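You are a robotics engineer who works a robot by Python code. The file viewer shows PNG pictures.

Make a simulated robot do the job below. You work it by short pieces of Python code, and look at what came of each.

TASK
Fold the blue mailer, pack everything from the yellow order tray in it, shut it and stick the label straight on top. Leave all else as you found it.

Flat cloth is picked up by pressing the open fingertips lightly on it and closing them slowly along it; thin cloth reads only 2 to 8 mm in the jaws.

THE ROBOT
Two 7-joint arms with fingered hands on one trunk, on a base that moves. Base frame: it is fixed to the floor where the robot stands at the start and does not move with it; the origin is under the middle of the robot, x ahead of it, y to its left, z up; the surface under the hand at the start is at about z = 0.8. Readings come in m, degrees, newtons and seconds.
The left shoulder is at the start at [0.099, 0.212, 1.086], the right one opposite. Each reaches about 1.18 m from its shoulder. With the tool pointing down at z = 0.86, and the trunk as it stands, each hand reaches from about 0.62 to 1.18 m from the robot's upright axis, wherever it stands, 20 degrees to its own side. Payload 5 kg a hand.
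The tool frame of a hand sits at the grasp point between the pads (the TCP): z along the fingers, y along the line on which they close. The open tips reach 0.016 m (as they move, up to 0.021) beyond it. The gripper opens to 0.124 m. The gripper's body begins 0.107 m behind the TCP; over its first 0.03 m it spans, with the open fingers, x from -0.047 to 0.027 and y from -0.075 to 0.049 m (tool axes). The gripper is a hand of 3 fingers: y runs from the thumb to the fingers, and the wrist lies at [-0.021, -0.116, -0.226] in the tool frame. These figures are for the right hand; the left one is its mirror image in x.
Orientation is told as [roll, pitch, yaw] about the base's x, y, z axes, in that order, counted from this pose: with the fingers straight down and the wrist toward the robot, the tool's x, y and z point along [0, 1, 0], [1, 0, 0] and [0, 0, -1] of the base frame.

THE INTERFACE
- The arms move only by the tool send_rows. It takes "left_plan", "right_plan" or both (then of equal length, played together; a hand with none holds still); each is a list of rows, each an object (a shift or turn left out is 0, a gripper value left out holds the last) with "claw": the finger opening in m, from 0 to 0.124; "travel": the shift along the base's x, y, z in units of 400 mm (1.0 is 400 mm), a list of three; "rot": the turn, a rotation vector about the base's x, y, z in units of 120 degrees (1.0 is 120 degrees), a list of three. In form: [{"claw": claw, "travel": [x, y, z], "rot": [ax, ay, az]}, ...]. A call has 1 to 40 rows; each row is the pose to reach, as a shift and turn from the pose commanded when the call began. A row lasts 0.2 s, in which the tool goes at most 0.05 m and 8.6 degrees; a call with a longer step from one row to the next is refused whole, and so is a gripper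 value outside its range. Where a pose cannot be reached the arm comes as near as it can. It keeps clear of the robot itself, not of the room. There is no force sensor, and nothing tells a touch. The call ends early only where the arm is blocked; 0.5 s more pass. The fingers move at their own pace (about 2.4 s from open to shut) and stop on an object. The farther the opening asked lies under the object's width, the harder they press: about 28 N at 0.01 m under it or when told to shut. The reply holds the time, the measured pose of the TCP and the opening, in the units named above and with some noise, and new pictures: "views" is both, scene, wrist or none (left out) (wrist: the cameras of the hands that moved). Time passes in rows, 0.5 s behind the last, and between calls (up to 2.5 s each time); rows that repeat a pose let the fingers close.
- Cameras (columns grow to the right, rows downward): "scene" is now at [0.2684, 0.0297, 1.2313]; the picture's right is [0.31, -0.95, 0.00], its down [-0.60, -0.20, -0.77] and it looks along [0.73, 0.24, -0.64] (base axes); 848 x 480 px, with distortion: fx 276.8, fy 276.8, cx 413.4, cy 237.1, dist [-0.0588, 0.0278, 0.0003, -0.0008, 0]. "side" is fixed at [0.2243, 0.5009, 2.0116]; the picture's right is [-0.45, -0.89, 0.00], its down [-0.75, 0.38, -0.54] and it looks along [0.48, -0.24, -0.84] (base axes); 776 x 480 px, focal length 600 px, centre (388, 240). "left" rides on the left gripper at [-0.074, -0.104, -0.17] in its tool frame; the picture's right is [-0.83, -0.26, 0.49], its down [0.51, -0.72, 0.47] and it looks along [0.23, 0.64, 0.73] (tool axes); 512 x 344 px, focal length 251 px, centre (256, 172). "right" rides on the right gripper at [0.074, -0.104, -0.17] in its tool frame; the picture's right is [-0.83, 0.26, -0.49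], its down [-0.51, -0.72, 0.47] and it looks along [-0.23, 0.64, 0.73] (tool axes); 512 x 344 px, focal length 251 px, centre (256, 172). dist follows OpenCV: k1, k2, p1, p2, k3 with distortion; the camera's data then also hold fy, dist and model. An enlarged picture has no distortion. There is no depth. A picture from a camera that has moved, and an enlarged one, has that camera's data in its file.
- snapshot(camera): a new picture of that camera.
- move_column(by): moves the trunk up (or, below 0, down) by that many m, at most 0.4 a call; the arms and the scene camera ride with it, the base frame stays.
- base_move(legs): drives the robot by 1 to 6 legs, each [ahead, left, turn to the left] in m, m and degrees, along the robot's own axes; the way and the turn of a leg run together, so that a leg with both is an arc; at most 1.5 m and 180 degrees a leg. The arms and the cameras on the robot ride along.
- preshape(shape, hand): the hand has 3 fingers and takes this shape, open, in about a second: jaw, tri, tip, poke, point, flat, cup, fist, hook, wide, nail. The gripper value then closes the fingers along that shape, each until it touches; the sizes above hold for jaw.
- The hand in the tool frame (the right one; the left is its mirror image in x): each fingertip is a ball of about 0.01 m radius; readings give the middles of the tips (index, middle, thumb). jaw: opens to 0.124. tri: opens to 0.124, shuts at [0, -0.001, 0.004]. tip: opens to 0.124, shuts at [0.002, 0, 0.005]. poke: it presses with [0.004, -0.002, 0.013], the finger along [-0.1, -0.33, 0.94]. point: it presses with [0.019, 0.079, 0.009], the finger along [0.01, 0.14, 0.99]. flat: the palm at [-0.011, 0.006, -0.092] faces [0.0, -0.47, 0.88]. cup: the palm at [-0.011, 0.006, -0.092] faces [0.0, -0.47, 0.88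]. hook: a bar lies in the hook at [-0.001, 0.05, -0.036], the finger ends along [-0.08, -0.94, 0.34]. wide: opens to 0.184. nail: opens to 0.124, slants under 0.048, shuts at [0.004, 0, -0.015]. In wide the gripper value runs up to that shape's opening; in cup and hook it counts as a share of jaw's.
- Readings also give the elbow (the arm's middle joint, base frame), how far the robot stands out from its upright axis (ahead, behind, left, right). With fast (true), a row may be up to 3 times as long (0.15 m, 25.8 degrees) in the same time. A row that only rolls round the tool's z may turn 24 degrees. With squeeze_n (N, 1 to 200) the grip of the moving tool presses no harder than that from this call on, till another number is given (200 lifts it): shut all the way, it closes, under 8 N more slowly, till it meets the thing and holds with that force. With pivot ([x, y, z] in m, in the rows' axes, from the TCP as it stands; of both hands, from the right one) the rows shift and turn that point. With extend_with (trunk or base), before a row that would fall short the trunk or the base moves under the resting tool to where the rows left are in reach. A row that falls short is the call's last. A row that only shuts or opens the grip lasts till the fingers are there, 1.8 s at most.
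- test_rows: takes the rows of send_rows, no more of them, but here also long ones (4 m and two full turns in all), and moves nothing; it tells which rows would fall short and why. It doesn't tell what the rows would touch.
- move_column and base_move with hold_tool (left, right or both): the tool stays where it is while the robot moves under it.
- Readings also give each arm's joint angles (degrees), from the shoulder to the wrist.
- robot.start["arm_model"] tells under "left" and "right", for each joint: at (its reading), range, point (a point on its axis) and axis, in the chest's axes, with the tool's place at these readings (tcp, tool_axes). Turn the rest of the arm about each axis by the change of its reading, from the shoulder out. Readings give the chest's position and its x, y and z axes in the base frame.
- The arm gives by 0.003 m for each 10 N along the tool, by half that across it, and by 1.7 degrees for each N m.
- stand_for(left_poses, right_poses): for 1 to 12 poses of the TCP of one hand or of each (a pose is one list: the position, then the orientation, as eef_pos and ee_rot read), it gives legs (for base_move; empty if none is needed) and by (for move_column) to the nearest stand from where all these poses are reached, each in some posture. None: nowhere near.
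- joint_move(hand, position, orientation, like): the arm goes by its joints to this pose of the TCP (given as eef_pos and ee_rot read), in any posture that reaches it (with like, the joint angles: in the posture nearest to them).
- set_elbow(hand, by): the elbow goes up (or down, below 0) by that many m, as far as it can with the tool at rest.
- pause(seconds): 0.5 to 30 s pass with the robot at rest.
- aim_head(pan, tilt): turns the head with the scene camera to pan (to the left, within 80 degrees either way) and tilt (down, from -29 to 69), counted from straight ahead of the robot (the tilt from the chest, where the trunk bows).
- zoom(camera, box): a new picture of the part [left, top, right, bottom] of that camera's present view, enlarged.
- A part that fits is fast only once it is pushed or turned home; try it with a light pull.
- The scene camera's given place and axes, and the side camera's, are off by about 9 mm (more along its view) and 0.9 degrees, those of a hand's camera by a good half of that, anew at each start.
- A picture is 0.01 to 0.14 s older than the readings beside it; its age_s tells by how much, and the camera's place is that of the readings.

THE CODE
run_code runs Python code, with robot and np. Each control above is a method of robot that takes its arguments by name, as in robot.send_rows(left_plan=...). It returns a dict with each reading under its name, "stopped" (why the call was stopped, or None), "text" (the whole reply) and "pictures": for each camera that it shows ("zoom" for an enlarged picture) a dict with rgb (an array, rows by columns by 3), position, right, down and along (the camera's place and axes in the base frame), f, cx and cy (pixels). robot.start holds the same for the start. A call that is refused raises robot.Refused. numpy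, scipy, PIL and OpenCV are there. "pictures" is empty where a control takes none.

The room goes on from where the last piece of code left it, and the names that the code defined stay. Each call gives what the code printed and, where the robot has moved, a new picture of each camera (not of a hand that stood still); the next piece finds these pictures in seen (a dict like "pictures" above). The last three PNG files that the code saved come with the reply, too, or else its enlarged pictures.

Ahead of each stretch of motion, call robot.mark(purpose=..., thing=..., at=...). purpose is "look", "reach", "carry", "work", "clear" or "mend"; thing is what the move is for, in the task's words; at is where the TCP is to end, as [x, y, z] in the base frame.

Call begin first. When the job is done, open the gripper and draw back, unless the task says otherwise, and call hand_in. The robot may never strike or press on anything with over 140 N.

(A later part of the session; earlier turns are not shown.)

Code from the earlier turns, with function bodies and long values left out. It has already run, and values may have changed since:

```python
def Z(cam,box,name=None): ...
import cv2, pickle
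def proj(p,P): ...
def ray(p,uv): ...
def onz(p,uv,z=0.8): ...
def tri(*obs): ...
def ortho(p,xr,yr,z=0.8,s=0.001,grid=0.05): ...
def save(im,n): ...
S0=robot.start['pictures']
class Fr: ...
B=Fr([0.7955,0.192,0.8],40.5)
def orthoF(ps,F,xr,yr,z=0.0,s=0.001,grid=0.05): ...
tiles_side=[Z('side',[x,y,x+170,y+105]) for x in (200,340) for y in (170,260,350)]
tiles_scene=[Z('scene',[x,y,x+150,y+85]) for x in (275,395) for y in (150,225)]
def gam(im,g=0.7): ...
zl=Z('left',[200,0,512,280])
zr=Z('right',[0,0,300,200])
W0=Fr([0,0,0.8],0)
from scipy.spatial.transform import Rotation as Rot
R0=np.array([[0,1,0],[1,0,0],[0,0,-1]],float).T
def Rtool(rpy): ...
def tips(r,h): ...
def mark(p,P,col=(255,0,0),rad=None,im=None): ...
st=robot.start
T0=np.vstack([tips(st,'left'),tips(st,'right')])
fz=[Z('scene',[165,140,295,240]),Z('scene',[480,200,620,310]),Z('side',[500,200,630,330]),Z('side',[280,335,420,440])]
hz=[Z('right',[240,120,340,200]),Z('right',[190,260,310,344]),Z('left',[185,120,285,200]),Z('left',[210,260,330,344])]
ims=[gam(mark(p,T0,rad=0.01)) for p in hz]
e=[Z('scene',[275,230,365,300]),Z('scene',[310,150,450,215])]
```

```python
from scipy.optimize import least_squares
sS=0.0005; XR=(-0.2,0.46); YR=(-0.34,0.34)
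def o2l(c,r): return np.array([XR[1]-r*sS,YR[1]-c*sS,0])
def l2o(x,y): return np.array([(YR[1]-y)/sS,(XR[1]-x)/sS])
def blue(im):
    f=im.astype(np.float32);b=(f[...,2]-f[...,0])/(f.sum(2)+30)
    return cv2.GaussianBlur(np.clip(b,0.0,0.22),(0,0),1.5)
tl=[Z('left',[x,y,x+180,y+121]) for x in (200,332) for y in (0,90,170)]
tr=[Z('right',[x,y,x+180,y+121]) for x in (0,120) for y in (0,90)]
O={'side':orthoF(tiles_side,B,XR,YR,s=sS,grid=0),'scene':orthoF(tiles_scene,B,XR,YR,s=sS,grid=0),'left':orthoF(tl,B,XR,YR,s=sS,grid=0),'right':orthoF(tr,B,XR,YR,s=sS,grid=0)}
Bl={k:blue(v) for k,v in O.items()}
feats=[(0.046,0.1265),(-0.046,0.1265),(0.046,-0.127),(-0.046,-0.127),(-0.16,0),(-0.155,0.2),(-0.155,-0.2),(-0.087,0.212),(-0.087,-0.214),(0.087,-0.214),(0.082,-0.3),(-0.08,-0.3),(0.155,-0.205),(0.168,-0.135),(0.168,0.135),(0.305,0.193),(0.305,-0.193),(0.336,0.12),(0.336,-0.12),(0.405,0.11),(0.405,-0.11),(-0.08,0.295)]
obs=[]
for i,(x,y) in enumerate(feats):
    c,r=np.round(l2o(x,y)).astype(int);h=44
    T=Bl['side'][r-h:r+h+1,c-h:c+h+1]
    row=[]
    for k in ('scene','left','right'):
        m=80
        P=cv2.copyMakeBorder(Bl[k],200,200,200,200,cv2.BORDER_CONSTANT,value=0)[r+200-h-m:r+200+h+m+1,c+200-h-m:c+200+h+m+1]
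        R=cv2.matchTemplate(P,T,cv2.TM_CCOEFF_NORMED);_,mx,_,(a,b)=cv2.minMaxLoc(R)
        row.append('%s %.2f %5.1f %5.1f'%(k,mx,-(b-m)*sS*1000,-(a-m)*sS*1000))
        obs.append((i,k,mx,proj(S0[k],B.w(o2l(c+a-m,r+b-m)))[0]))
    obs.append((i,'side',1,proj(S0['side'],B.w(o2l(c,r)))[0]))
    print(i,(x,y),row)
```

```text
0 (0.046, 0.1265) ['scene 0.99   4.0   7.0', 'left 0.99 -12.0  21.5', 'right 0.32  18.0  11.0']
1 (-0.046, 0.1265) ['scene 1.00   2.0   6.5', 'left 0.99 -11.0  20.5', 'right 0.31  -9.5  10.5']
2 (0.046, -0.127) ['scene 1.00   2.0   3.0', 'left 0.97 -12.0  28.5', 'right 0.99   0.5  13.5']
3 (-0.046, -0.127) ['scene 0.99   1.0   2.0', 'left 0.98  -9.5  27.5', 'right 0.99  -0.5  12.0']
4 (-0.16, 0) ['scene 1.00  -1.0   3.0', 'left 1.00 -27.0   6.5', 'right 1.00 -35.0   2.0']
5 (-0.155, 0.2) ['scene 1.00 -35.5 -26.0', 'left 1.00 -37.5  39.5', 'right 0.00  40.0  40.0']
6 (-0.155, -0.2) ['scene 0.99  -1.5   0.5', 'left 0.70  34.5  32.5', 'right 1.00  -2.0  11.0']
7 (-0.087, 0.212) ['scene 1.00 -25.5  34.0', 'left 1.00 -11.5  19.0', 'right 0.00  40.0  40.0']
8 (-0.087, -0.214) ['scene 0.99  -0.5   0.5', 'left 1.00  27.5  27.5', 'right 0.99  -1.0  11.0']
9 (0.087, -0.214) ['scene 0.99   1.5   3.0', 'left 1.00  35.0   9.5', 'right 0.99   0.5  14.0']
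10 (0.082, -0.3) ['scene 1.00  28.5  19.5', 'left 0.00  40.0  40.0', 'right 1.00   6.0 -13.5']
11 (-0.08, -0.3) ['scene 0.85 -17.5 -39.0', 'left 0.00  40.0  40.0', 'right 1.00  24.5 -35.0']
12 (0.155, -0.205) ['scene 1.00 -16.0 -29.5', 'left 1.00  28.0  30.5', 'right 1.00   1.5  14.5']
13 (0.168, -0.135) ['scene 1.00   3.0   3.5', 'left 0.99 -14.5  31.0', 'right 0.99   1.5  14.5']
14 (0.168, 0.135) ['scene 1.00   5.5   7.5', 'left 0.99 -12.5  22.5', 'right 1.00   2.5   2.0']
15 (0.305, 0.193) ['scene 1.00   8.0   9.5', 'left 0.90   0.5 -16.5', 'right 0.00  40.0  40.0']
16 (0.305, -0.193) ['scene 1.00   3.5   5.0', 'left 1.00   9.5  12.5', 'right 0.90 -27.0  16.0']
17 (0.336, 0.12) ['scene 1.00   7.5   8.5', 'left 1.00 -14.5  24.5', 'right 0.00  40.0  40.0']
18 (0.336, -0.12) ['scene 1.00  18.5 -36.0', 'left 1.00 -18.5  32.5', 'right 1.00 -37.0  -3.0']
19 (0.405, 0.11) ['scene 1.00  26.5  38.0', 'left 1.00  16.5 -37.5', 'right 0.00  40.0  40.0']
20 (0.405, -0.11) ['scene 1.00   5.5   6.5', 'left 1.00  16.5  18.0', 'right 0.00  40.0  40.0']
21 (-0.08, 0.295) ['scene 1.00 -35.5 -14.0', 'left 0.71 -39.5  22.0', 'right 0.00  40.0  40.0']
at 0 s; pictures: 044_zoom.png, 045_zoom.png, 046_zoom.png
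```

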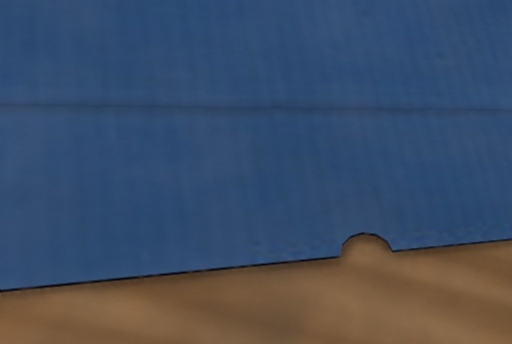

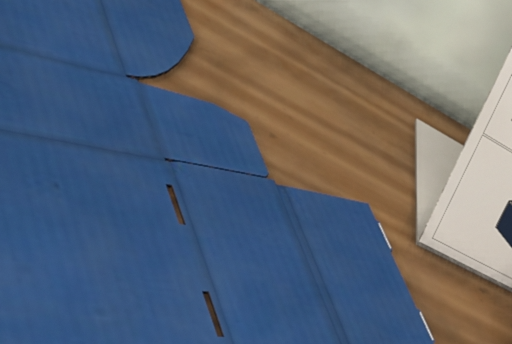

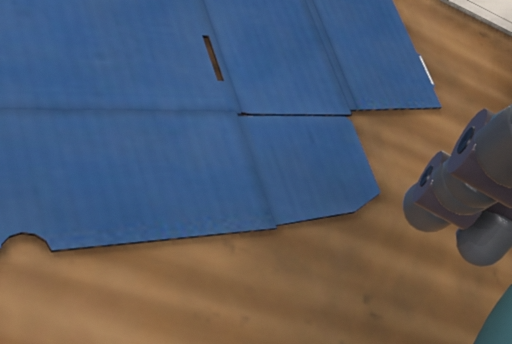

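```python
pre={'scene':(3,4),'left':(-12,25),'right':(0,12)}
obs=[]
for i,(x,y) in enumerate(feats):
    c,r=np.round(l2o(x,y)).astype(int);h=40
    T=Bl['side'][r-h:r+h+1,c-h:c+h+1];row=[]
    for k in ('scene','left','right'):
        m=22;r2=r-int(pre[k][0]*2);c2=c-int(pre[k][1]*2)
        P=cv2.copyMakeBorder(Bl[k],200,200,200,200,cv2.BORDER_CONSTANT,value=0)[r2+200-h-m:r2+200+h+m+1,c2+200-h-m:c2+200+h+m+1]
        if P.std()<0.005: continue
        R=cv2.matchTemplate(P,T,cv2.TM_CCOEFF_NORMED);_,mx,_,(a,b)=cv2.minMaxLoc(R)
        if mx>0.96 and 0<a<2*m and 0<b<2*m:
            row.append('%s %.2f %5.1f %5.1f'%(k,mx,-(r2+b-m-r)*.5,-(c2+a-m-c)*.5))
            obs.append((i,k,proj(S0[k],B.w(o2l(c2+a-m,r2+b-m)))[0]))
    obs.append((i,'side',proj(S0['side'],B.w(o2l(c,r)))[0]))
    print(i,row)
def corr(p,e):
    q=dict(p);A=np.stack([p['right'],p['down'],p['along']],1)
    U,_,Vt=np.linalg.svd(A);A=U@Vt
    q['position']=p['position']+A@e[:3];A2=A@Rot.from_rotvec(e[3:6]).as_matrix()
    q['right'],q['down'],q['along']=A2.T;return q
cams=['side','scene','left','right']
# fingertip / housing observations: (cam,picture,point,uv,sigma px)
known=[('right',hz[0],T0[4],(245,239),4),('right',hz[0],T0[3],(173,182),5),
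('left',hz[2],T0[1],(222,249),5),('left',hz[2],T0[0],(303,197),5),
('scene',fz[0],T0[0],(611,205),5),('scene',fz[0],T0[1],(558,197),5),('scene',fz[0],T0[2],(272,396),7),
('scene',fz[1],T0[3],(326,594-482),5),('scene',fz[1],T0[5],(361,868-482),6),
('side',fz[2],T0[3],(229,197),6),('side',fz[2],T0[5],(392,400),6),
('side',fz[2],S0['right']['position'],(412,354),14),('side',fz[3],S0['left']['position'],(612,830-480),18)]
def res(v):
    E={k:v[6*i:6*i+6] for i,k in enumerate(cams)};z=v[24];P=v[25:].reshape(-1,2);out=[]
    C={k:corr(S0[k],E[k]) for k in cams}
    for i,k,uv in obs: out+=list((proj(C[k],[P[i,0],P[i,1],z])[0]-uv)/0.3)
    for k,p,X,uv,s in known: out+=list((proj(corr(p,E[k]),X)[0]-uv)/s)
    for k in cams:
        s=1 if k in('side','scene') else 0.6
        out+=list(E[k][:3]/(np.array([.005,.005,.008])*s))+list(E[k][3:]/np.radians(.6*s))
    out.append((z-0.802)/0.01)
    return np.array(out)
v0=np.r_[np.zeros(24),0.802,np.array([B.w([x,y,0])[:2] for x,y in feats]).ravel()]
sol=least_squares(res,v0,loss='soft_l1',x_scale=0.01)
CE={k:sol.x[6*i:6*i+6] for i,k in enumerate(cams)}
for k in cams: print(k,CE[k][:3]*1000,np.degrees(CE[k][3:]))
cov=np.linalg.inv(sol.jac.T@sol.jac)
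print('z',sol.x[24],np.sqrt(cov[24,24]),np.sqrt(cov[25,25]),np.sqrt(cov[26,26]))
Pf=sol.x[25:].reshape(-1,2);print(np.c_[feats,B.l(np.c_[Pf,np.full(len(Pf),.8)])[:,:2]])
print(np.round(sol.fun[2*len(obs):],1),np.abs(sol.fun[:2*len(obs)]).max())
```

```text
0 ['scene 0.99   4.0   7.0', 'left 0.99 -12.0  21.5']
1 ['scene 1.00   2.0   6.5', 'left 0.99 -11.0  20.5']
2 ['scene 1.00   2.0   3.0', 'left 0.97 -12.0  28.5', 'right 0.99   0.5  13.5']
3 ['scene 0.99   1.0   2.0', 'left 0.98  -9.5  27.5', 'right 0.99  -0.5  12.0']
4 ['scene 1.00  -1.0   3.0', 'right 1.00  -3.0  11.5']
5 ['scene 1.00   0.0   8.0', 'left 1.00 -11.0  18.5']
6 ['scene 1.00  -1.5   0.5', 'right 1.00  -2.0  11.0']
7 ['scene 0.99   1.5   8.0', 'left 1.00 -11.5  19.0']
8 ['scene 0.99  -0.5   0.5', 'right 0.98  -1.0  11.0']
9 ['scene 0.99   1.5   3.0', 'right 0.99   0.5  14.0']
10 ['scene 1.00   1.5   2.5', 'right 1.00   0.5  14.0']
11 ['right 0.99  -0.5  12.0']
12 ['scene 1.00   2.5   3.5', 'left 1.00 -14.0  34.0', 'right 1.00   1.5  14.5']
13 ['scene 1.00   3.0   3.5', 'left 0.99 -14.5  31.0', 'right 0.99   1.5  14.5']
14 ['scene 1.00   5.5   7.5', 'left 0.99 -12.5  22.5']
15 ['scene 1.00   8.0   9.5']
16 ['scene 1.00   3.5   5.0', 'left 1.00 -18.0  35.0']
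17 ['scene 1.00   7.0   8.5', 'left 1.00 -14.5  24.5']
18 ['scene 1.00   4.0   6.0', 'left 1.00 -18.5  32.5']
19 ['scene 1.00   7.5   9.0', 'left 0.98 -15.5  25.0']
20 ['scene 1.00   5.5   6.5', 'left 0.99 -18.0  33.0']
21 []
side [ -1.6659  -1.5927 -13.5892] [-0.4879 -0.0595 -0.5495]
scene [-4.8205  5.2762  2.9285] [ 0.2818 -0.1881 -0.3991]
left [-6.7091 -2.8766 -0.4377] [ 0.6035  0.1924 -0.5201]
right [-1.0402 -1.0173 -1.6663] [ 0.0635  0.219  -0.1294]
z 0.8051215313395824 0.0021506476962101805 0.002236502391829578 0.0009660559850777262
[[ 0.046   0.1265  0.0409  0.1418]
 [-0.046   0.1265 -0.051   0.1407]
 [ 0.046  -0.127   0.0428 -0.1113]
 [-0.046  -0.127  -0.0488 -0.1127]
 [-0.16    0.     -0.1644  0.0126]
 [-0.155   0.2    -0.1609  0.2133]
 [-0.155  -0.2    -0.1578 -0.1866]
 [-0.087   0.212  -0.0929  0.2258]
 [-0.087  -0.214  -0.0896 -0.2001]
 [ 0.087  -0.214   0.0843 -0.1972]
 [ 0.082  -0.3     0.08   -0.2828]
 [-0.08   -0.3    -0.0818 -0.2851]
 [ 0.155  -0.205   0.1523 -0.1874]
 [ 0.168  -0.135   0.1646 -0.1179]
 [ 0.168   0.135   0.163   0.1515]
 [ 0.305   0.193   0.2993  0.2111]
 [ 0.305  -0.193   0.3015 -0.1736]
 [ 0.336   0.12    0.3306  0.1385]
 [ 0.336  -0.12    0.3317 -0.1005]
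 [ 0.405   0.11    0.3993  0.1293]
 [ 0.405  -0.11    0.4009 -0.0894]
 [-0.08    0.295  -0.0864  0.309 ]]
[ 0.6 -0.2 -1.1  0.7 -0.3 -0.1 -0.1  0.2 -0.6 -0.1  0.8 -0.  -0.7 -0.3  0.5 -0.3 -0.3  0.2 -0.  -0.1 -0.2 -1.  -1.3 -0.5 -1.  -0.6 -0.3 -0.3 -1.7 -0.8 -0.1
 -0.9 -1.   1.1  0.4  0.5 -0.3 -0.7 -2.2 -1.  -0.1  1.7  0.5 -1.4 -0.3 -0.3 -0.3  0.2  0.6 -0.4  0.3] 0.7552219809359902
at 0 s; pictures: none, as the robot has not moved
```

```python
ZT=0.805
B=Fr(np.r_[B.w([-0.0042,0.0146,0])[:2],ZT],41.0)
cs=[corr(p,CE['scene']) for p in tiles_scene];cd=[corr(p,CE['side']) for p in tiles_side]
Oc=orthoF(cs,B,XR,YR,s=sS,grid=0);Od=orthoF(cd,B,XR,YR,s=sS,grid=0)
from scipy.signal import find_peaks
from scipy.ndimage import gaussian_filter1d as gf
def prof(O,axis,a,b):
    g=O[...,2].astype(float)
    if axis=='x': p=g[:,int(l2o(0,b)[0]):int(l2o(0,a)[0])].mean(1);co=XR[1]-np.arange(len(p))*sS
    else: p=g[int(l2o(b,0)[1]):int(l2o(a,0)[1])].mean(0);co=YR[1]-np.arange(len(p))*sS
    d=gf(p,6)-gf(p,1);pk,_=find_peaks(d,height=1.5)
    pk=[k for k in pk if p[k]>70 and p[max(0,k-8):k+8].min()>70]
    e=np.abs(np.gradient(gf(p,1)));ek,_=find_peaks(e,height=5)
    return np.round(co[pk]*1000,1),np.round(co[ek]*1000,1)
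for nm,Ox in(('scene',Oc),('side',Od)):
    print(nm)
    for a,b in((.06,.09),(-.09,-.06)): print('x',a,prof(Ox,'x',a,b))
    for a,b in((-.14,-.1),(-.015,.015),(.1,.14),(.25,.29),(.35,.38)): print('y',a,prof(Ox,'y',a,b))
z1=corr(Z('side',[440,90,560,200]),CE['side']);z2=corr(Z('scene',[545,170,665,240]),CE['scene'])
save(gam(z1['rgb']),'a.png');save(gam(z2['rgb']),'b.png')
z3=Z('scene',[0,60,260,330]);save(gam(z3['rgb']),'c.png')
```

```text
scene
x 0.06 (array([336.5, 167. ,  87. , -85.5]), array([ 413. , -166.5, -168.5]))
x -0.09 (array([336.5, 167. ,  87.5, -85. ]), array([-166., -168.]))
y -0.14 (array([ 167.5,  128.5,   35.5,  -10.5, -130. , -146. ]), array([ 330.5,  211. , -212.5]))
y -0.015 (array([ 244. ,  220.5,  213.5,  165. ,  150. ,  132.5,   33. ,  -13. ,  -20. , -133. , -179. , -213.5, -220.5, -282.5]), array([ 328.5,  299.5, -299.5]))
y 0.1 (array([ 130.5,   26.5, -128. , -147.5, -193. ]), array([ 327. ,  212.5, -210.5]))
y 0.25 (array([ 123. ,   83.5, -120.5, -137.5]), array([ 325.,  195., -191., -193.]))
y 0.35 (array([ 109.5,   94. ,   40.5,   25.5,  -28. , -277. , -285.5, -290. ]), array([ 323. ,  118.5, -114.5, -116. ]))
side
x 0.06 (array([336. , 166.5,  86.5, -86. ]), array([ 411., -167.]))
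x -0.09 (array([336.5, 167. ,  87. , -85.5]), array([ 411.5, -166.5]))
y -0.14 (array([ 273.5,  167.5,  128.5,   35.5,   20. ,  -10.5, -130. , -146. ]), array([ 211. , -212.5]))
y -0.015 (array([ 266.5,  259.5,  244. ,  220. ,  213. ,  165. ,  149.5,  132.5,   33. ,  -13. ,  -20. ,  -58. , -133. , -214. , -221. , -282.5]), array([-299.5]))
y 0.1 (array([ 242. ,  235. ,  130.5, -128. , -147.5, -193. ]), array([ 212., -211.]))
y 0.25 (array([ 123. , -120.5, -138. ]), array([ 194.5, -192. ]))
y 0.35 (array([ 94. ,  40.5,  25. , -28. , -96.5]), array([ 118.5, -115.5]))
at 0 s; pictures: a.png, b.png, c.png
```

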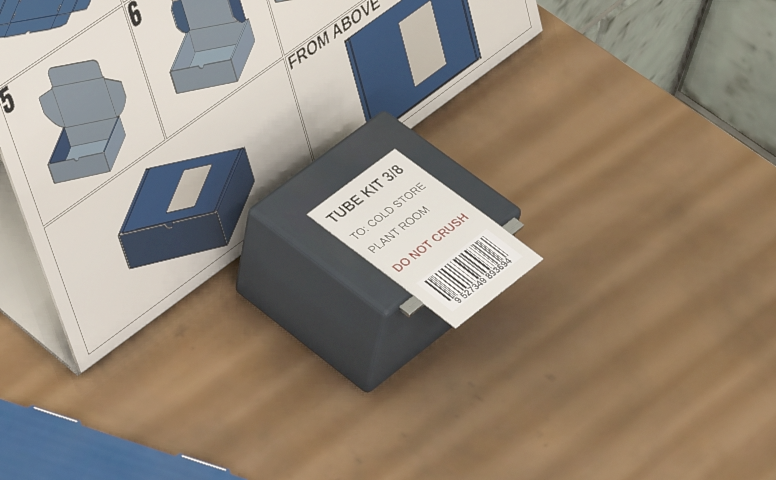

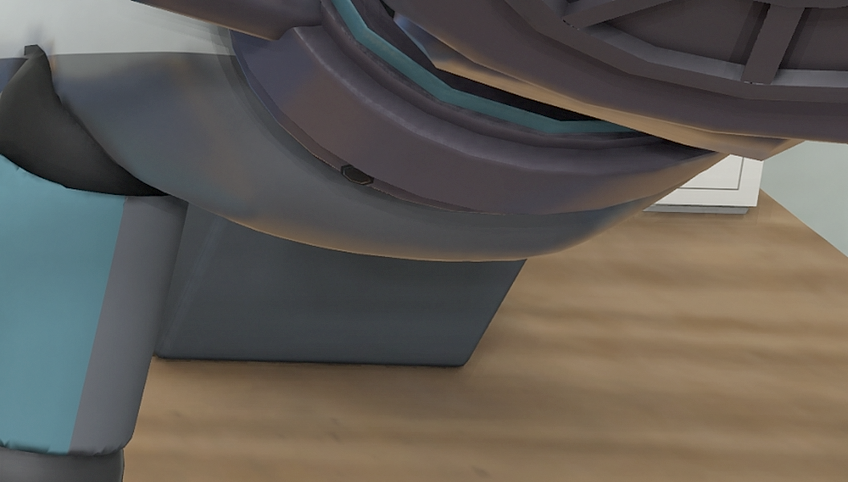

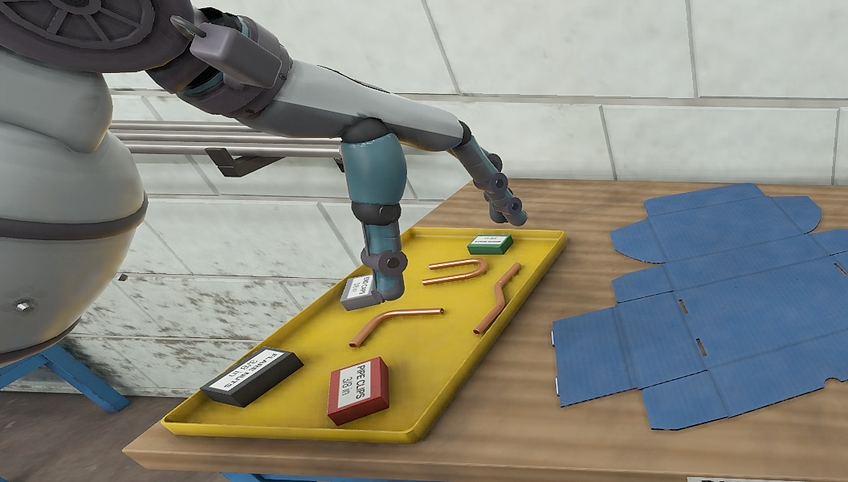

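```python
B=Fr(B.w([0.0007,-0.0001,0]),41.3)
print(B.o)
class Fr3:
    def __init__(s,o,R): s.o=np.array(o,float);s.R=np.array(R,float)
    def w(s,p): return np.array(p,float)@s.R.T+s.o
    def l(s,P): return (np.array(P,float)-s.o)@s.R
def toolF(r,h): return Fr3(r[h+'_eef_pos'],Rtool(r[h+'_ee_rot']))
def handview(p,r,h,x0=0.0,s=0.0005):
    T=toolF(r,h)
    # picture: up = -z tool, right = +y tool
    F=Fr3(T.w([x0,0,0]),np.stack([-T.R[:,2],-T.R[:,1],np.cross(T.R[:,2],T.R[:,1])],1))
    return gam(orthoF(p,F,(-0.03,0.30),(-0.12,0.25),s=s,grid=0.02))
zz=corr(Z('scene',[0,0,300,240]),CE['scene'])
save(handview(zz,st,'left'),'a.png')
zz2=corr(Z('side',[490,170,776,350]),CE['side'])
save(gam(zz2['rgb']),'b.png')
# bench, tray, label
for nm,uv in dict(bl=(39,345),br=(678,194),bb=(538,97),f1=(392,462)).items(): print(nm,onz(corr(S0['side'],CE['side']),uv,0.803))
```

```text
[0.7834 0.2008 0.805 ]
bl [1.     0.9551 0.803 ]
br [ 0.7084 -0.5619  0.803 ]
bb [ 1.1512 -0.4352  0.803 ]
f1 [0.4459 0.3789 0.803 ]
at 0 s; pictures: a.png, b.png
```

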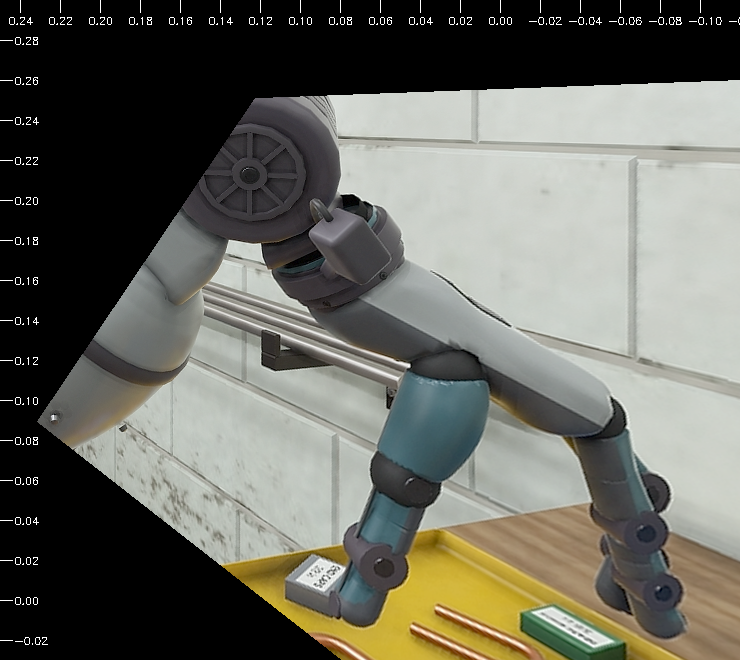

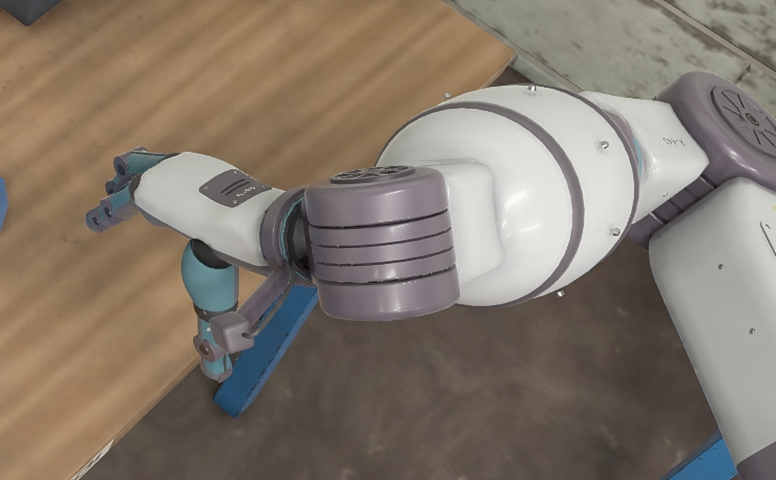

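```python
AM=st['arm_model']
def rodr(a,t):
    K=np.array([[0,-a[2],a[1]],[a[2],0,-a[0]],[-a[1],a[0],0]]);return np.eye(3)+np.sin(t)*K+(1-np.cos(t))*K@K
for h in AM:
    m=AM[h];m['ax']=np.array(m['axis'])/np.linalg.norm(m['axis'],axis=1)[:,None];m['pt']=np.array(m['point']);m['rg']=np.array(m['range'])
def chestF(r): return Fr3(r['chest position'],np.array(r['chest axes']).T)
def fk(h,q,C):
    m=AM[h];R=C.R.copy();t=C.o.copy();pts=[];axs=[]
    for i in range(7):
        pts.append(R@m['pt'][i]+t);axs.append(R@m['ax'][i])
        Ri=rodr(m['ax'][i],np.radians(q[i]-m['at'][i]));t=R@(m['pt'][i]-Ri@m['pt'][i])+t;R=R@Ri
    return R@np.array(m['tcp'])+t,R@np.array(m['tool_axes']).T,np.array(pts),np.array(axs)
def ik(h,p,R,q0,C,n=60,ez=None):
    m=AM[h];q=np.array(q0,float);mid=m['rg'].mean(1);half=(m['rg'][:,1]-m['rg'][:,0])/2
    for it in range(n):
        pp,RR,pts,axs=fk(h,q,C);e=np.r_[p-pp,Rot.from_matrix(R@RR.T).as_rotvec()*0.3]
        J=np.vstack([np.cross(axs,pp-pts).T,axs.T*0.3]);Ji=J.T@np.linalg.inv(J@J.T+1e-4*np.eye(6))
        g=-((q-mid)/half)**7*0.15 if it<n-8 else np.zeros(7)
        if ez is not None and it<n-8: g=g+np.r_[np.cross(axs[:3],pts[3]-pts[:3])[:,2],0,0,0,0]*(ez-pts[3][2])*2
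        dq=Ji@e+(np.eye(7)-Ji@J)@g;dq*=min(1,0.3/(np.abs(dq).max()+1e-9));q=np.clip(q+np.degrees(dq),m['rg'][:,0],m['rg'][:,1])
    return q,np.linalg.norm(e),pts
def Rz(a): return Rot.from_euler('z',a,degrees=True).as_matrix()
def Ry(a): return Rot.from_euler('y',a,degrees=True).as_matrix()
def Rx(a): return Rot.from_euler('x',a,degrees=True).as_matrix()
def RH(yaw=0,tilt=0,lean=0,F=None):
    # tilt>0: fingers point ahead (wrist sinks); lean>0: fingers point to the hand's left
    return Rz(yaw+(F.yaw if F else 0))@Ry(-tilt)@Rx(lean)@R0
def rpy(R): return Rot.from_matrix(R@R0.T).as_euler('xyz',degrees=True)
C0=chestF(st)
print(fk('left',st['left_joint angles'],C0)[:1],fk('right',st['right_joint angles'],C0)[2])
tests={'front nail':((-0.167,-0.05,0.0),0,25),'hold':((0,0.0,0.01),90,0),'side nail':((0,-0.30,0),90,25),'dust nail':((0.25,-0.19,0),90,25),'dust45':((0.22,-0.18,0),45,25),'lid back':((0.1,-0.1,0.2),90,60),'ear':((0.09,-0.2,0.06),90,0),'ear0':((-0.09,-0.2,0.06),0,0),'front-':((-0.05,-0.05,0.06),0,-20)}
for dz in (0,0.15,0.25):
  for X in (0.72,0.8):
    C=Fr3(C0.o+[0,0,dz],C0.R);print('dz',dz,'X',X)
    for k,(p,y,t) in tests.items():
        q,e,pts=ik('right',np.array(p)+[X,0,0.805],RH(y,t),[70,45,-30,100,20,-70,20],C)
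        print('  %-10s'%k,np.round(q),'%.3f'%e,np.round(pts[3],2))
```

```text
(array([0.5491, 0.4518, 0.982 ]),) [[ 0.0989 -0.1277  1.0854]
 [ 0.0989 -0.2114  1.0854]
 [ 0.212  -0.2927  1.0505]
 [ 0.4977 -0.4577  0.983 ]
 [ 0.5175 -0.3296  1.0497]
 [ 0.4838 -0.0632  1.1841]
 [ 0.5169 -0.0632  1.14  ]]
dz 0 X 0.72
  front nail [ 43.  14. -36. 144. -22. -96.  31.] 0.053 [ 0.19 -0.31  0.62]
  hold       [ 98.  33. -57.  99.  89. -78. -33.] 0.000 [ 0.48 -0.45  0.91]
  side nail  [ 75.  52. -27.  87. 119. -85. -70.] 0.000 [ 0.32 -0.58  0.87]
  dust nail  [111.  17. -40.  20. 104. -94. -92.] 0.000 [ 0.55 -0.33  0.99]
  dust45     [ 84.  37. -34.  83.  77. -51. -27.] 0.000 [ 0.41 -0.48  0.84]
  lid back   [ 83.  21. -10.  78. 119. -81. -58.] 0.000 [ 0.45 -0.38  0.81]
  ear        [106.  43. -56.  82. 102. -86. -54.] 0.000 [ 0.45 -0.51  0.97]
  ear0       [ 96.  60. -54. 136.  51. -92.  65.] 0.000 [ 0.34 -0.61  0.97]
  front-     [124.  39. -84. 115.  74. -91.  74.] 0.000 [ 0.49 -0.49  1.08]
dz 0 X 0.8
  front nail [ 55.  21. -38. 140. -12. -94.  40.] 0.000 [ 0.27 -0.36  0.66]
  hold       [102.  28. -58.  84.  90. -79. -41.] 0.000 [ 0.51 -0.41  0.92]
  side nail  [ 86.  46. -34.  72. 117. -88. -75.] 0.000 [ 0.39 -0.54  0.88]
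  dust nail  [116.  13. -39.   8. 102. -91. -98.] 0.067 [ 0.55 -0.34  0.98]
  dust45     [ 92.  29. -35.  65.  80. -52. -37.] 0.000 [ 0.47 -0.42  0.87]
  lid back   [ 94.  18. -13.  59. 118. -86. -66.] 0.000 [ 0.5  -0.35  0.87]
  ear        [111.  34. -58.  64. 102. -88. -63.] 0.000 [ 0.5  -0.46  1.  ]
  ear0       [ 95.  53. -52. 124.  49. -91.  57.] 0.000 [ 0.37 -0.58  0.95]
  front-     [121.  35. -80. 102.  72. -91.  65.] 0.000 [ 0.51 -0.46  1.06]
dz 0.15 X 0.72
  front nail [ 34.  26. -42. 138. -29. -76.  49.] 0.000 [ 0.11 -0.4   0.79]
  hold       [ 87.  31. -57.  94.  81. -72. -41.] 0.000 [ 0.44 -0.43  0.98]
  side nail  [ 68.  48. -29.  79. 115. -82. -83.] 0.000 [ 0.3  -0.55  0.97]
  dust nail  [ 101.   17.  -39.   21.  104.  -89. -100.] 0.028 [ 0.56 -0.29  1.11]
  dust45     [ 79.  35. -41.  75.  85. -39. -40.] 0.000 [ 0.39 -0.47  0.96]
  lid back   [ 76.  20. -12.  72. 120. -84. -72.] 0.000 [ 0.41 -0.37  0.91]
  ear        [ 93.  41. -53.  79.  95. -80. -62.] 0.000 [ 0.43 -0.5   1.05]
  ear0       [ 63.  51. -38. 132.  29. -88.  54.] 0.000 [ 0.27 -0.57  0.96]
  front-     [100.  37. -73. 113.  55. -92.  69.] 0.000 [ 0.46 -0.47  1.07]
dz 0.15 X 0.8
  front nail [ 43.  25. -41. 130. -22. -74.  49.] 0.000 [ 0.18 -0.39  0.8 ]
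  hold       [ 91.  25. -57.  79.  84. -73. -50.] 0.000 [ 0.48 -0.39  1.  ]
  side nail  [ 80.  41. -35.  62. 113. -86. -88.] 0.000 [ 0.38 -0.51  0.98]
  dust nail  [103.  16. -38.  19. 102. -89. -99.] 0.102 [ 0.56 -0.28  1.13]
  dust45     [ 86.  26. -38.  55.  89. -44. -53.] 0.000 [ 0.46 -0.4   0.98]
  lid back   [ 88.  17. -14.  51. 119. -89. -80.] 0.000 [ 0.48 -0.34  0.97]
  ear        [100.  32. -55.  60.  95. -83. -71.] 0.000 [ 0.49 -0.44  1.07]
  ear0       [ 69.  45. -38. 121.  31. -86.  48.] 0.000 [ 0.31 -0.53  0.95]
  front-     [ 98.  32. -67. 100.  53. -92.  59.] 0.000 [ 0.48 -0.44  1.05]
dz 0.25 X 0.72
  front nail [ 28.  26. -42. 127. -35. -63.  57.] 0.000 [ 0.07 -0.4   0.9 ]
  hold       [ 81.  29. -58.  88.  78. -67. -48.] 0.000 [ 0.42 -0.42  1.04]
  side nail  [ 66.  43. -32.  69. 113. -81. -93.] 0.000 [ 0.31 -0.52  1.04]
  dust nail  [  95.   17.  -40.   22.  106.  -85. -104.] 0.061 [ 0.54 -0.29  1.16]
  dust45     [ 76.  32. -43.  64.  94. -34. -55.] 0.000 [ 0.39 -0.44  1.03]
  lid back   [ 73.  19. -13.  64. 120. -86. -83.] 0.000 [ 0.4  -0.36  0.99]
  ear        [ 87.  38. -53.  74.  92. -76. -68.] 0.000 [ 0.42 -0.48  1.1 ]
  ear0       [ 50.  44. -33. 126.  19. -80.  48.] 0.000 [ 0.21 -0.53  1.  ]
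  front-     [ 81.  33. -61. 108.  40. -93.  60.] 0.000 [ 0.41 -0.44  1.05]
dz 0.25 X 0.8
  front nail [ 37.  24. -41. 120. -29. -62.  55.] 0.000 [ 0.13 -0.39  0.89]
  hold       [ 86.  23. -58.  72.  82. -68. -57.] 0.000 [ 0.46 -0.37  1.06]
  side nail  [ 78.  35. -36.  50. 111. -86. -98.] 0.000 [ 0.39 -0.47  1.06]
  dust nail  [  98.   15.  -39.   19.  103.  -86. -104.] 0.133 [ 0.55 -0.27  1.19]
  dust45     [ 85.  20. -36.  41.  97. -42. -71.] 0.000 [ 0.46 -0.36  1.06]
  lid back   [ 87.  15. -16.  38. 118. -92. -92.] 0.000 [ 0.48 -0.32  1.07]
  ear        [ 94.  28. -53.  53.  92. -79. -78.] 0.000 [ 0.48 -0.41  1.12]
  ear0       [ 58.  40. -34. 115.  21. -79.  43.] 0.000 [ 0.27 -0.5   0.99]
  front-     [ 83.  27. -56.  96.  39. -91.  51.] 0.000 [ 0.43 -0.4   1.05]
at 0 s; pictures: none, as the robot has not moved
```

```python
BN=Fr([0,0,ZT],15.6)
LAST=[st]
def show(r,hs=('left','right')):
    LAST[0]=r
    print('t',r['t'],'stopped',r['stopped'])
    for h in hs:
        print(' ',h,r[h+'_eef_pos'],r[h+'_ee_rot'],'w',r[h+'_gripper_width'],'q',np.round(r[h+'_joint angles']),'el',np.round(r[h+'_elbow'],2))
robot.mark(purpose='reach',thing='blue mailer',at=[0.74,0.25,0.83])
r=robot.move_column(by=0.17,hold_tool='both');show(r);print(r['chest position'],r['chest axes'])
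r=robot.base_move(legs=[[0.0,-0.035,15.6]],hold_tool='both');show(r);print(r['text'])
r=robot.preshape(shape='nail',hand='right');show(r);print(r['right_fingertips'])
```

```text
t 3.2 stopped None
  left [0.5482, 0.4512, 0.9821] [0.0, 0.1, 0.0] w 0.1234 q [ 23.  51.  22. 131.  52. -91.  20.] el [0.09 0.6  0.96]
  right [0.598, -0.0426, 0.9587] [0.0, 0.1, 0.0] w 0.1238 q [ 89.  40. -71. 131.  38. -99.  79.] el [ 0.42 -0.49  1.09]
[0.0508, -0.0004, 1.2605] [[0.8978, 0.0, -0.4405], [0.0, 1.0, 0.0001], [0.4405, -0.0001, 0.8978]]
t 6.0 stopped None
  left [0.5498, 0.4496, 0.9837] [0.1, 0.3, -0.2] w 0.1234 q [ 50.  48.  -8. 122.  52. -90.  16.] el [0.08 0.57 0.96]
  right [0.6002, -0.0446, 0.9585] [0.1, -0.1, 0.0] w 0.1238 q [  86.   54.  -67.  139.   39. -102.   87.] el [ 0.49 -0.5   1.11]
t: 6.0
left_eef_pos: [0.5498, 0.4496, 0.9837]
left_ee_rot: [0.1, 0.3, -0.2]
left_gripper_width: 0.1234
left_shape: jaw
left_fingertips: [[-0.0086, 0.0707, 0.0038], [0.0157, 0.0718, 0.0051], [0.0001, -0.0711, 0.0019]]
left_joint angles: [49.5, 47.6, -8.0, 122.2, 51.5, -90.4, 16.1]
left_elbow: [0.0799, 0.5671, 0.9643]
right_eef_pos: [0.6002, -0.0446, 0.9585]
right_ee_rot: [0.1, -0.1, 0.0]
right_gripper_width: 0.1238
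right_shape: jaw
right_fingertips: [[0.0091, 0.0708, 0.0035], [-0.0156, 0.072, 0.0053], [0.0002, -0.0714, 0.0015]]
right_joint angles: [85.8, 54.0, -67.0, 138.7, 38.7, -102.1, 87.2]
right_elbow: [0.4851, -0.4989, 1.1076]
trunk travel left (down, up): [-0.444, 0.119]
robot x, y, heading: [0.0037, -0.0343, 15.4]
stands out: [0.754, 0.26, 0.658, 0.666]
chest position: [0.0536, -0.0214, 1.259]
chest axes: [[0.8647, 0.2384, -0.4421], [-0.2656, 0.9641, 0.0002], [0.4263, 0.1172, 0.8969]]
head pan, tilt: [18.2, 39.4]
t 6.8 stopped None
  left [0.5498, 0.4496, 0.9836] [0.1, 0.3, -0.1] w 0.1234 q [ 50.  48.  -8. 122.  51. -90.  16.] el [0.08 0.57 0.96]
  right [0.5999, -0.0443, 0.9587] [0.1, -0.1, 0.0] w 0.116 q [  86.   54.  -67.  139.   39. -102.   87.] el [ 0.49 -0.5   1.11]
[[0.0016, 0.0715, 0.0027], [-0.013, -0.0045, -0.0539], [0.0002, -0.0714, 0.0015]]
at 7 s; pictures: scene, right, side
```

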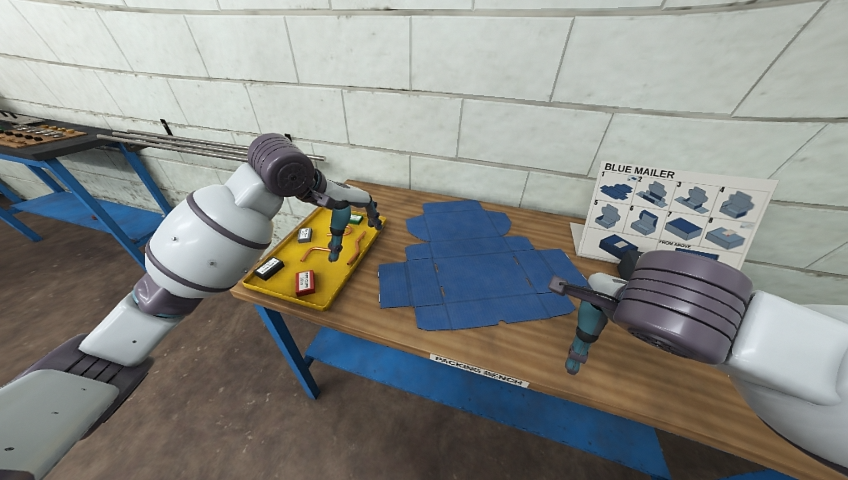

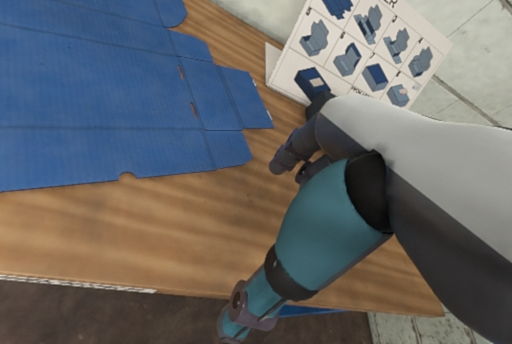

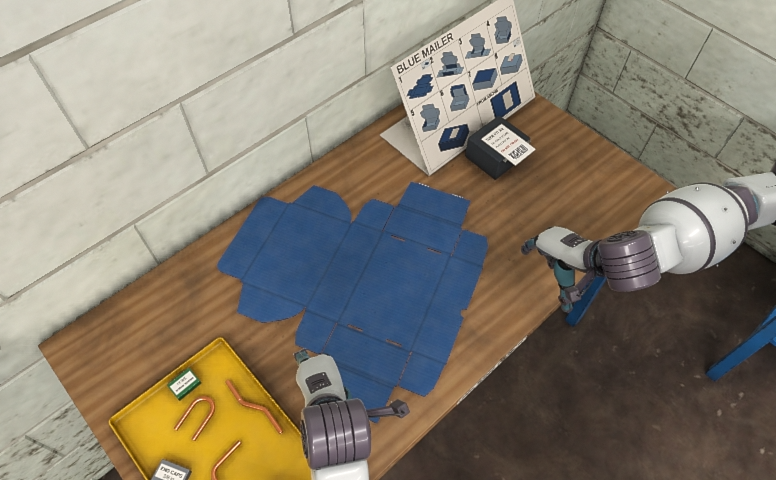

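```python
def ZC(cam,box): return corr(Z(cam,box),CE[cam])
def SN(cam): return corr(robot.snapshot(camera=cam)['pictures'][cam],CE[cam])
# ---- model of the mailer (panel outlines in the flat blank's frame)
HX,HY,WH=0.0863,0.1327,0.0805
def rect(x0,x1,y0,y1): return np.array([[x0,y0,0],[x1,y0,0],[x1,y1,0],[x0,y1,0]],float)
def hinge(pt,ax,a):
    R=rodr(np.array(ax,float),np.radians(a));T=np.eye(4);T[:3,:3]=R;T[:3,3]=np.array(pt)-R@np.array(pt);return T
def boxT(A):
    g=lambda k:A.get(k,0);T={'base':np.eye(4)};zc=-0.001
    T['F']=hinge([-HX,0,zc],[0,1,0],g('F'));T['K']=hinge([HX,0,zc],[0,-1,0],g('K'))
    T['lid']=T['K']@hinge([0.1663,0,zc],[0,-1,0],g('lid'));T['tuck']=T['lid']@hinge([0.3358,0,zc],[0,-1,0],g('tuck'))
    for n,s in(('L',1),('R',-1)):
        T['eF'+n]=T['F']@hinge([0,s*.1292,zc],[s,0,0],g('eF'+n));T['eK'+n]=T['K']@hinge([0,s*.1292,zc],[s,0,0],g('eK'+n))
        T['o'+n]=hinge([0,s*HY,zc],[s,0,0],g('o'+n));T['s'+n]=T['o'+n]@hinge([0,s*.2135,zc],[s,0,0],g('i'+n)/2);T['i'+n]=T['s'+n]@hinge([0,s*.2205,zc],[s,0,0],g('i'+n)/2)
        T['d'+n]=T['lid']@hinge([0,s*.1217,zc],[s,0,0],g('d'+n))
    return T
def P2(l): return np.c_[np.array(l,float),np.zeros(len(l))]
PAN={'base':rect(-HX,HX,-HY,HY),'F':rect(-.1672,-HX,-.1305,.1305),'K':rect(HX,.1663,-.1305,.1305),'lid':rect(.1663,.3358,-.1225,.1225),
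 'tuck':P2([(.3358,.117),(.395,.117),(.407,.111),(.4113,.1),(.4113,-.1),(.407,-.111),(.395,-.117),(.3358,-.117)])}
for n,s in(('L',1),('R',-1)):
    e=[(.089,.1292),(.089,.2085),(.092,.2115),(.149,.2115),(.1615,.187),(.165,.1292)]
    PAN['eF'+n]=P2([(-a,s*b) for a,b in e]);PAN['eK'+n]=P2([(a,s*b) for a,b in e])
    PAN['o'+n]=rect(-.0875,.0875,s*HY,s*.2135);PAN['s'+n]=rect(-.083,.083,s*.2135,s*.2205);PAN['i'+n]=P2([(-.083,s*.2205),(.083,s*.2205),(.0805,s*.2995),(-.0805,s*.2995)])
    PAN['d'+n]=P2([(a,s*b) for a,b in[(.169,.1217),(.171,.135),(.18,.151),(.2,.169),(.24,.1933),(.303,.1933),(.329,.1217)]])
def boxP(A,F):
    T=boxT(A);return {k:F.w(PAN[k]@T[k][:3,:3].T+T[k][:3,3]) for k in PAN}
def drawbox(p,A,F,im=None,keys=None,col=(255,255,0)):
    im=gam(p['rgb']) if im is None else im
    for k,P in boxP(A,F).items():
        if keys and k not in keys: continue
        cv2.polylines(im,[np.round((proj(p,P)-.5)*16).astype(np.int32)],True,col,1,cv2.LINE_AA,4)
    return im
def ZW(cam,P,rad):
    p=SN(cam);uv=proj(p,P)[0];d=(np.array(P)-p['position'])@p['along'];h,w=p['rgb'].shape[:2]
    hh=max(p['f']*rad/d,h/12);ww=hh*w/h;ww=min(ww,w/2);hh=min(hh,h/2)
    u=np.clip(uv[0],ww,w-ww);v=np.clip(uv[1],hh,h-hh)
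    return ZC(cam,[int(u-ww),int(v-hh),int(u+ww),int(v+hh)])
save(Z('scene',[585,160,775,270])['rgb'],'a.png')
p=ZW('scene',B.w([0.07,0,0]),0.2);save(drawbox(p,{},B),'b.png')
```

```text
at 9 s; pictures: a.png, b.png
```

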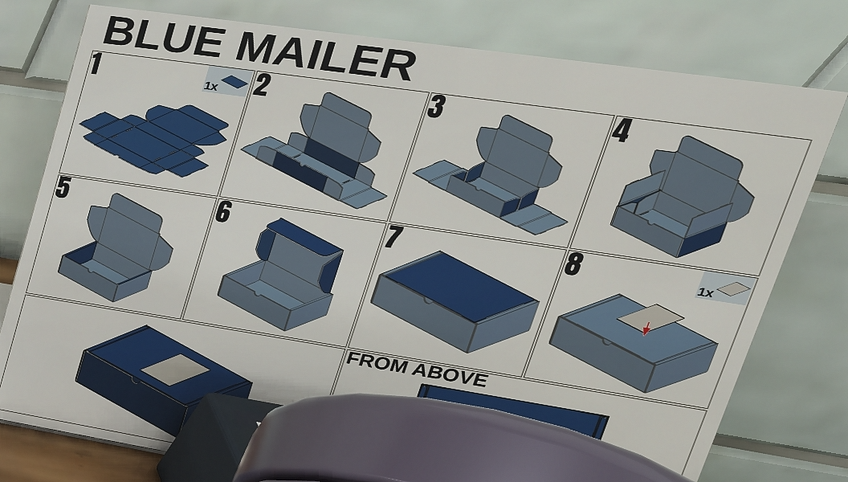

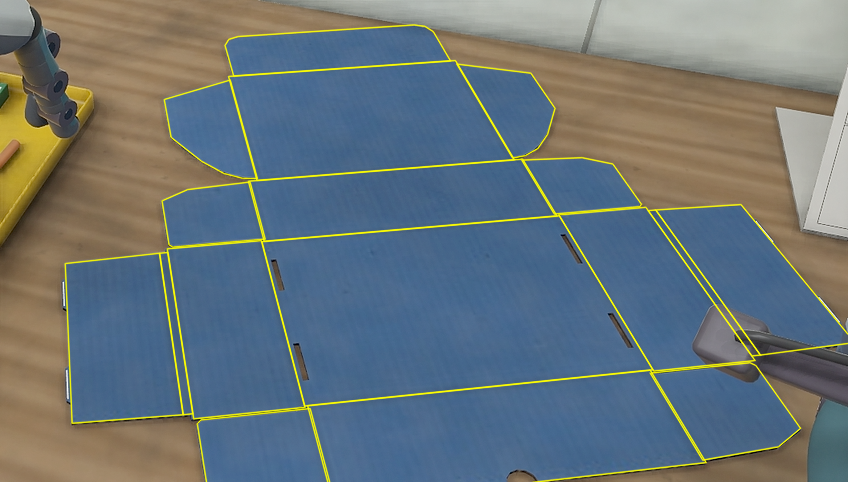

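```python
from scipy.interpolate import PchipInterpolator
CMD={}
def sync(r,hs=('left','right')):
    for h in hs: CMD[h]=[np.array(r[h+'_eef_pos'],float),Rtool(r[h+'_ee_rot']),CMD[h][2] if h in CMD else 0.124]
sync(LAST[0])
def ang(Ra,Rb): return np.degrees(np.linalg.norm(Rot.from_matrix(Rb@Ra.T).as_rotvec()))
def slerp(Ra,Rb,t): return Rot.from_rotvec(Rot.from_matrix(Rb@Ra.T).as_rotvec()*t).as_matrix()@Ra
def path(h,wps,start=None):
    # wps: (p,R,claw,step) ; None keeps the last; step in m a row
    cur=start or CMD[h];out=[]
    for w in wps:
        w=list(w)+[None]*(4-len(w));p=cur[0] if w[0] is None else np.array(w[0],float);R=cur[1] if w[1] is None else w[1];c=cur[2] if w[2] is None else w[2];stp=w[3] or 0.04
        n=int(max(1,np.ceil(np.linalg.norm(p-cur[0])/stp-1e-6),np.ceil(ang(cur[1],R)/min(8.0,3+stp*150)-1e-6)))
        for i in range(1,n+1): out.append([cur[0]+(p-cur[0])*i/n,slerp(cur[1],R,i/n),cur[2]+(c-cur[2])*i/n])
        cur=[p,R,c]
    return out
def rows(h,ps):
    p0,R0_,_=CMD[h]
    return [{'claw':float(np.clip(c,0,0.124)),'travel':[float(x) for x in (p-p0)/0.4],'rot':[float(x) for x in np.degrees(Rot.from_matrix(R@R0_.T).as_rotvec())/120]} for p,R,c in ps]
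def stretch(h,ps,n):
    if len(ps)>=n: return ps
    a=[CMD[h]]+ps;out=[]
    for t in np.linspace(0,len(ps),n+1)[1:]:
        i=min(int(t),len(ps)-1);f=t-i;out.append([a[i][0]+(a[i+1][0]-a[i][0])*f,slerp(a[i][1],a[i+1][1],f),a[i][2]+(a[i+1][2]-a[i][2])*f])
    return out
def plans(L,R):
    P={}
    if L: P['left']=L
    if R: P['right']=R
    n=max(len(v) for v in P.values())
    return {h:stretch(h,v,n) for h,v in P.items()},n
def test(L=None,R=None):
    P,n=plans(L,R);k=int(np.ceil(n/40))
    r=robot.test_rows(**{h+'_plan':rows(h,v[::-1][::k][::-1]) for h,v in P.items()});print(n,r['text'][:600])
def run(L=None,R=None,quiet=False,**kw):
    P,n=plans(L,R)
    for a in range(0,n,40):
        r=robot.send_rows(**{h+'_plan':rows(h,v[a:a+40]) for h,v in P.items()},**kw)
        LAST[0]=r
        if r['stopped']:
            print('STOPPED',r['stopped']);print(r['text'][:500])
            for h,v in P.items(): CMD[h][2]=v[min(a+39,n-1)][2]
            sync(r,list(P));break
        for h,v in P.items(): CMD[h]=list(v[min(a+39,n-1)])
    if not quiet: rep(r)
    return r
def rep(r,hs=('left','right')):
    print('t',r['t'])
    for h in hs:
        print(' ',h,'box',np.round(B.l(r[h+'_eef_pos'])*1000,1),'err',np.round((np.array(r[h+'_eef_pos'])-CMD[h][0])@B.R*1000,1),'%.1fdeg'%ang(CMD[h][1],Rtool(r[h+'_ee_rot'])),'w',r[h+'_gripper_width'],'q',np.round(r[h+'_joint angles']),'el',np.round(r[h+'_elbow'],2))
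        print('     tips',np.round(B.l(tips(r,h))*1000,1).tolist(),'tool',np.round(np.array(r[h+'_fingertips'])*1000,1).tolist())
BT=Fr(BN.w([0.76,-0.04,0]),15.6)
RL=RH(-90,0,0,B)
L=path('left',[(B.w([0,0.10,0.09]),RH(-80,0,0,B),0.08),(B.w([0,0.06,0.032]),RL,0.08,0.025)])
R=path('right',[(BT.w([-0.20,-0.14,0.09]),RH(10,15,0,BT),0.03)])
test(L,R)
```

```text
10 every row is in reach
left fingertips at the last pose, as now bent (base frame): [[0.785, 0.187, 0.832], [0.804, 0.203, 0.831], [0.697, 0.301, 0.834]]
right fingertips at the last pose, as now bent (base frame): [[0.65, 0.008, 0.912], [0.576, -0.043, 0.95], [0.526, -0.052, 0.876]]
at 12 s; pictures: scene, side
```

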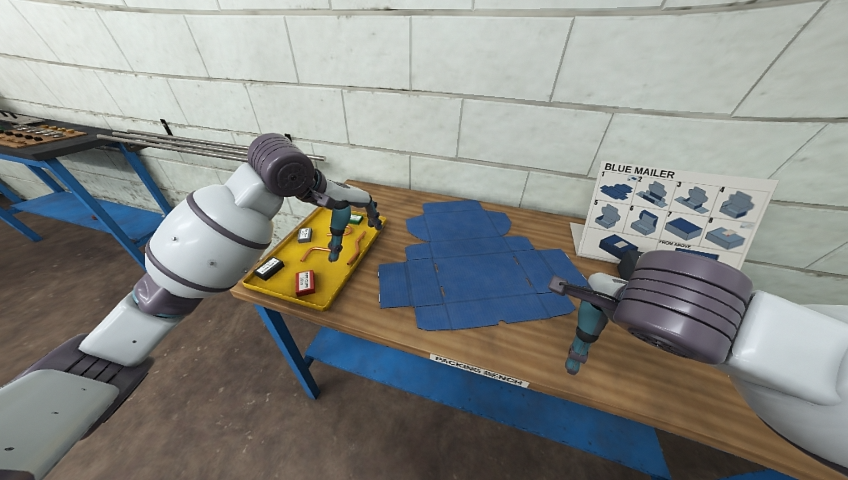

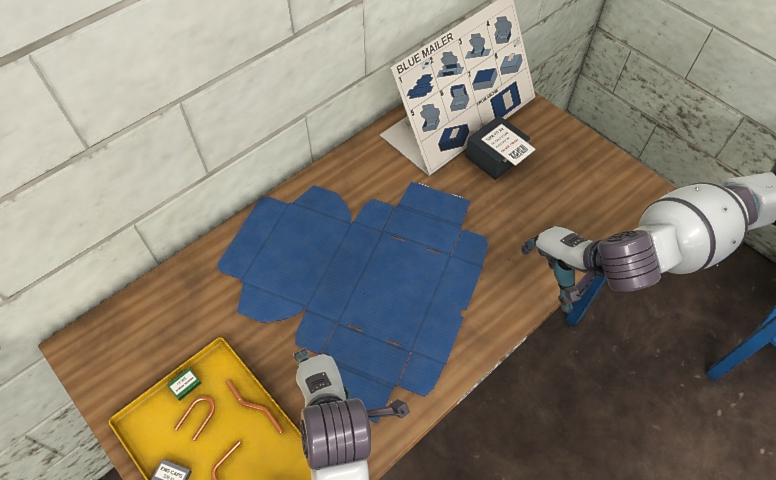

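```python
robot.mark(purpose='reach',thing='blue mailer',at=list(L[-1][0]))
r=run(L,R)
T=toolF(r,'right')
a=ZC('right',[200,130,370,250]);b=ZW('side',T.o,0.06);c=ZW('scene',T.o,0.06)
save(gam(mark(a,tips(r,'right'),rad=0.01)),'a.png');save(gam(mark(b,tips(r,'right'),rad=0.01)),'b.png');save(gam(mark(c,tips(r,'right'),rad=0.01)),'c.png')
```

```text
t 14.2
  left box [ 0.7 58.4 31.2] err [ 0.7 -1.6 -0.8] 0.4deg w 0.0805 q [ 68.  24. -34.  88.  61. -78. -31.] el [0.27 0.44 0.94]
     tips [[-8.0, 8.7, 26.1], [16.1, 9.1, 26.1], [1.2, 108.3, 26.8]] tool [[-8.5, 49.8, 5.0], [15.6, 49.3, 4.8], [0.3, -49.9, 4.6]]
  right box [-294.   -39.6   90.9] err [ 0.5 -0.8  0.9] 0.5deg w 0.0366 q [ 77.  62. -76. 142.  13. -73.  74.] el [ 0.43 -0.56  1.1 ]
     tips [[-272.9, -42.2, 111.9], [-315.0, -46.5, 145.2], [-323.8, -27.3, 98.8]] tool [[3.1, 25.6, -15.0], [-12.8, -4.0, -57.1], [3.6, -29.0, -15.8]]
at 14 s; pictures: scene, right, left, side, a.png, b.png, c.png
```

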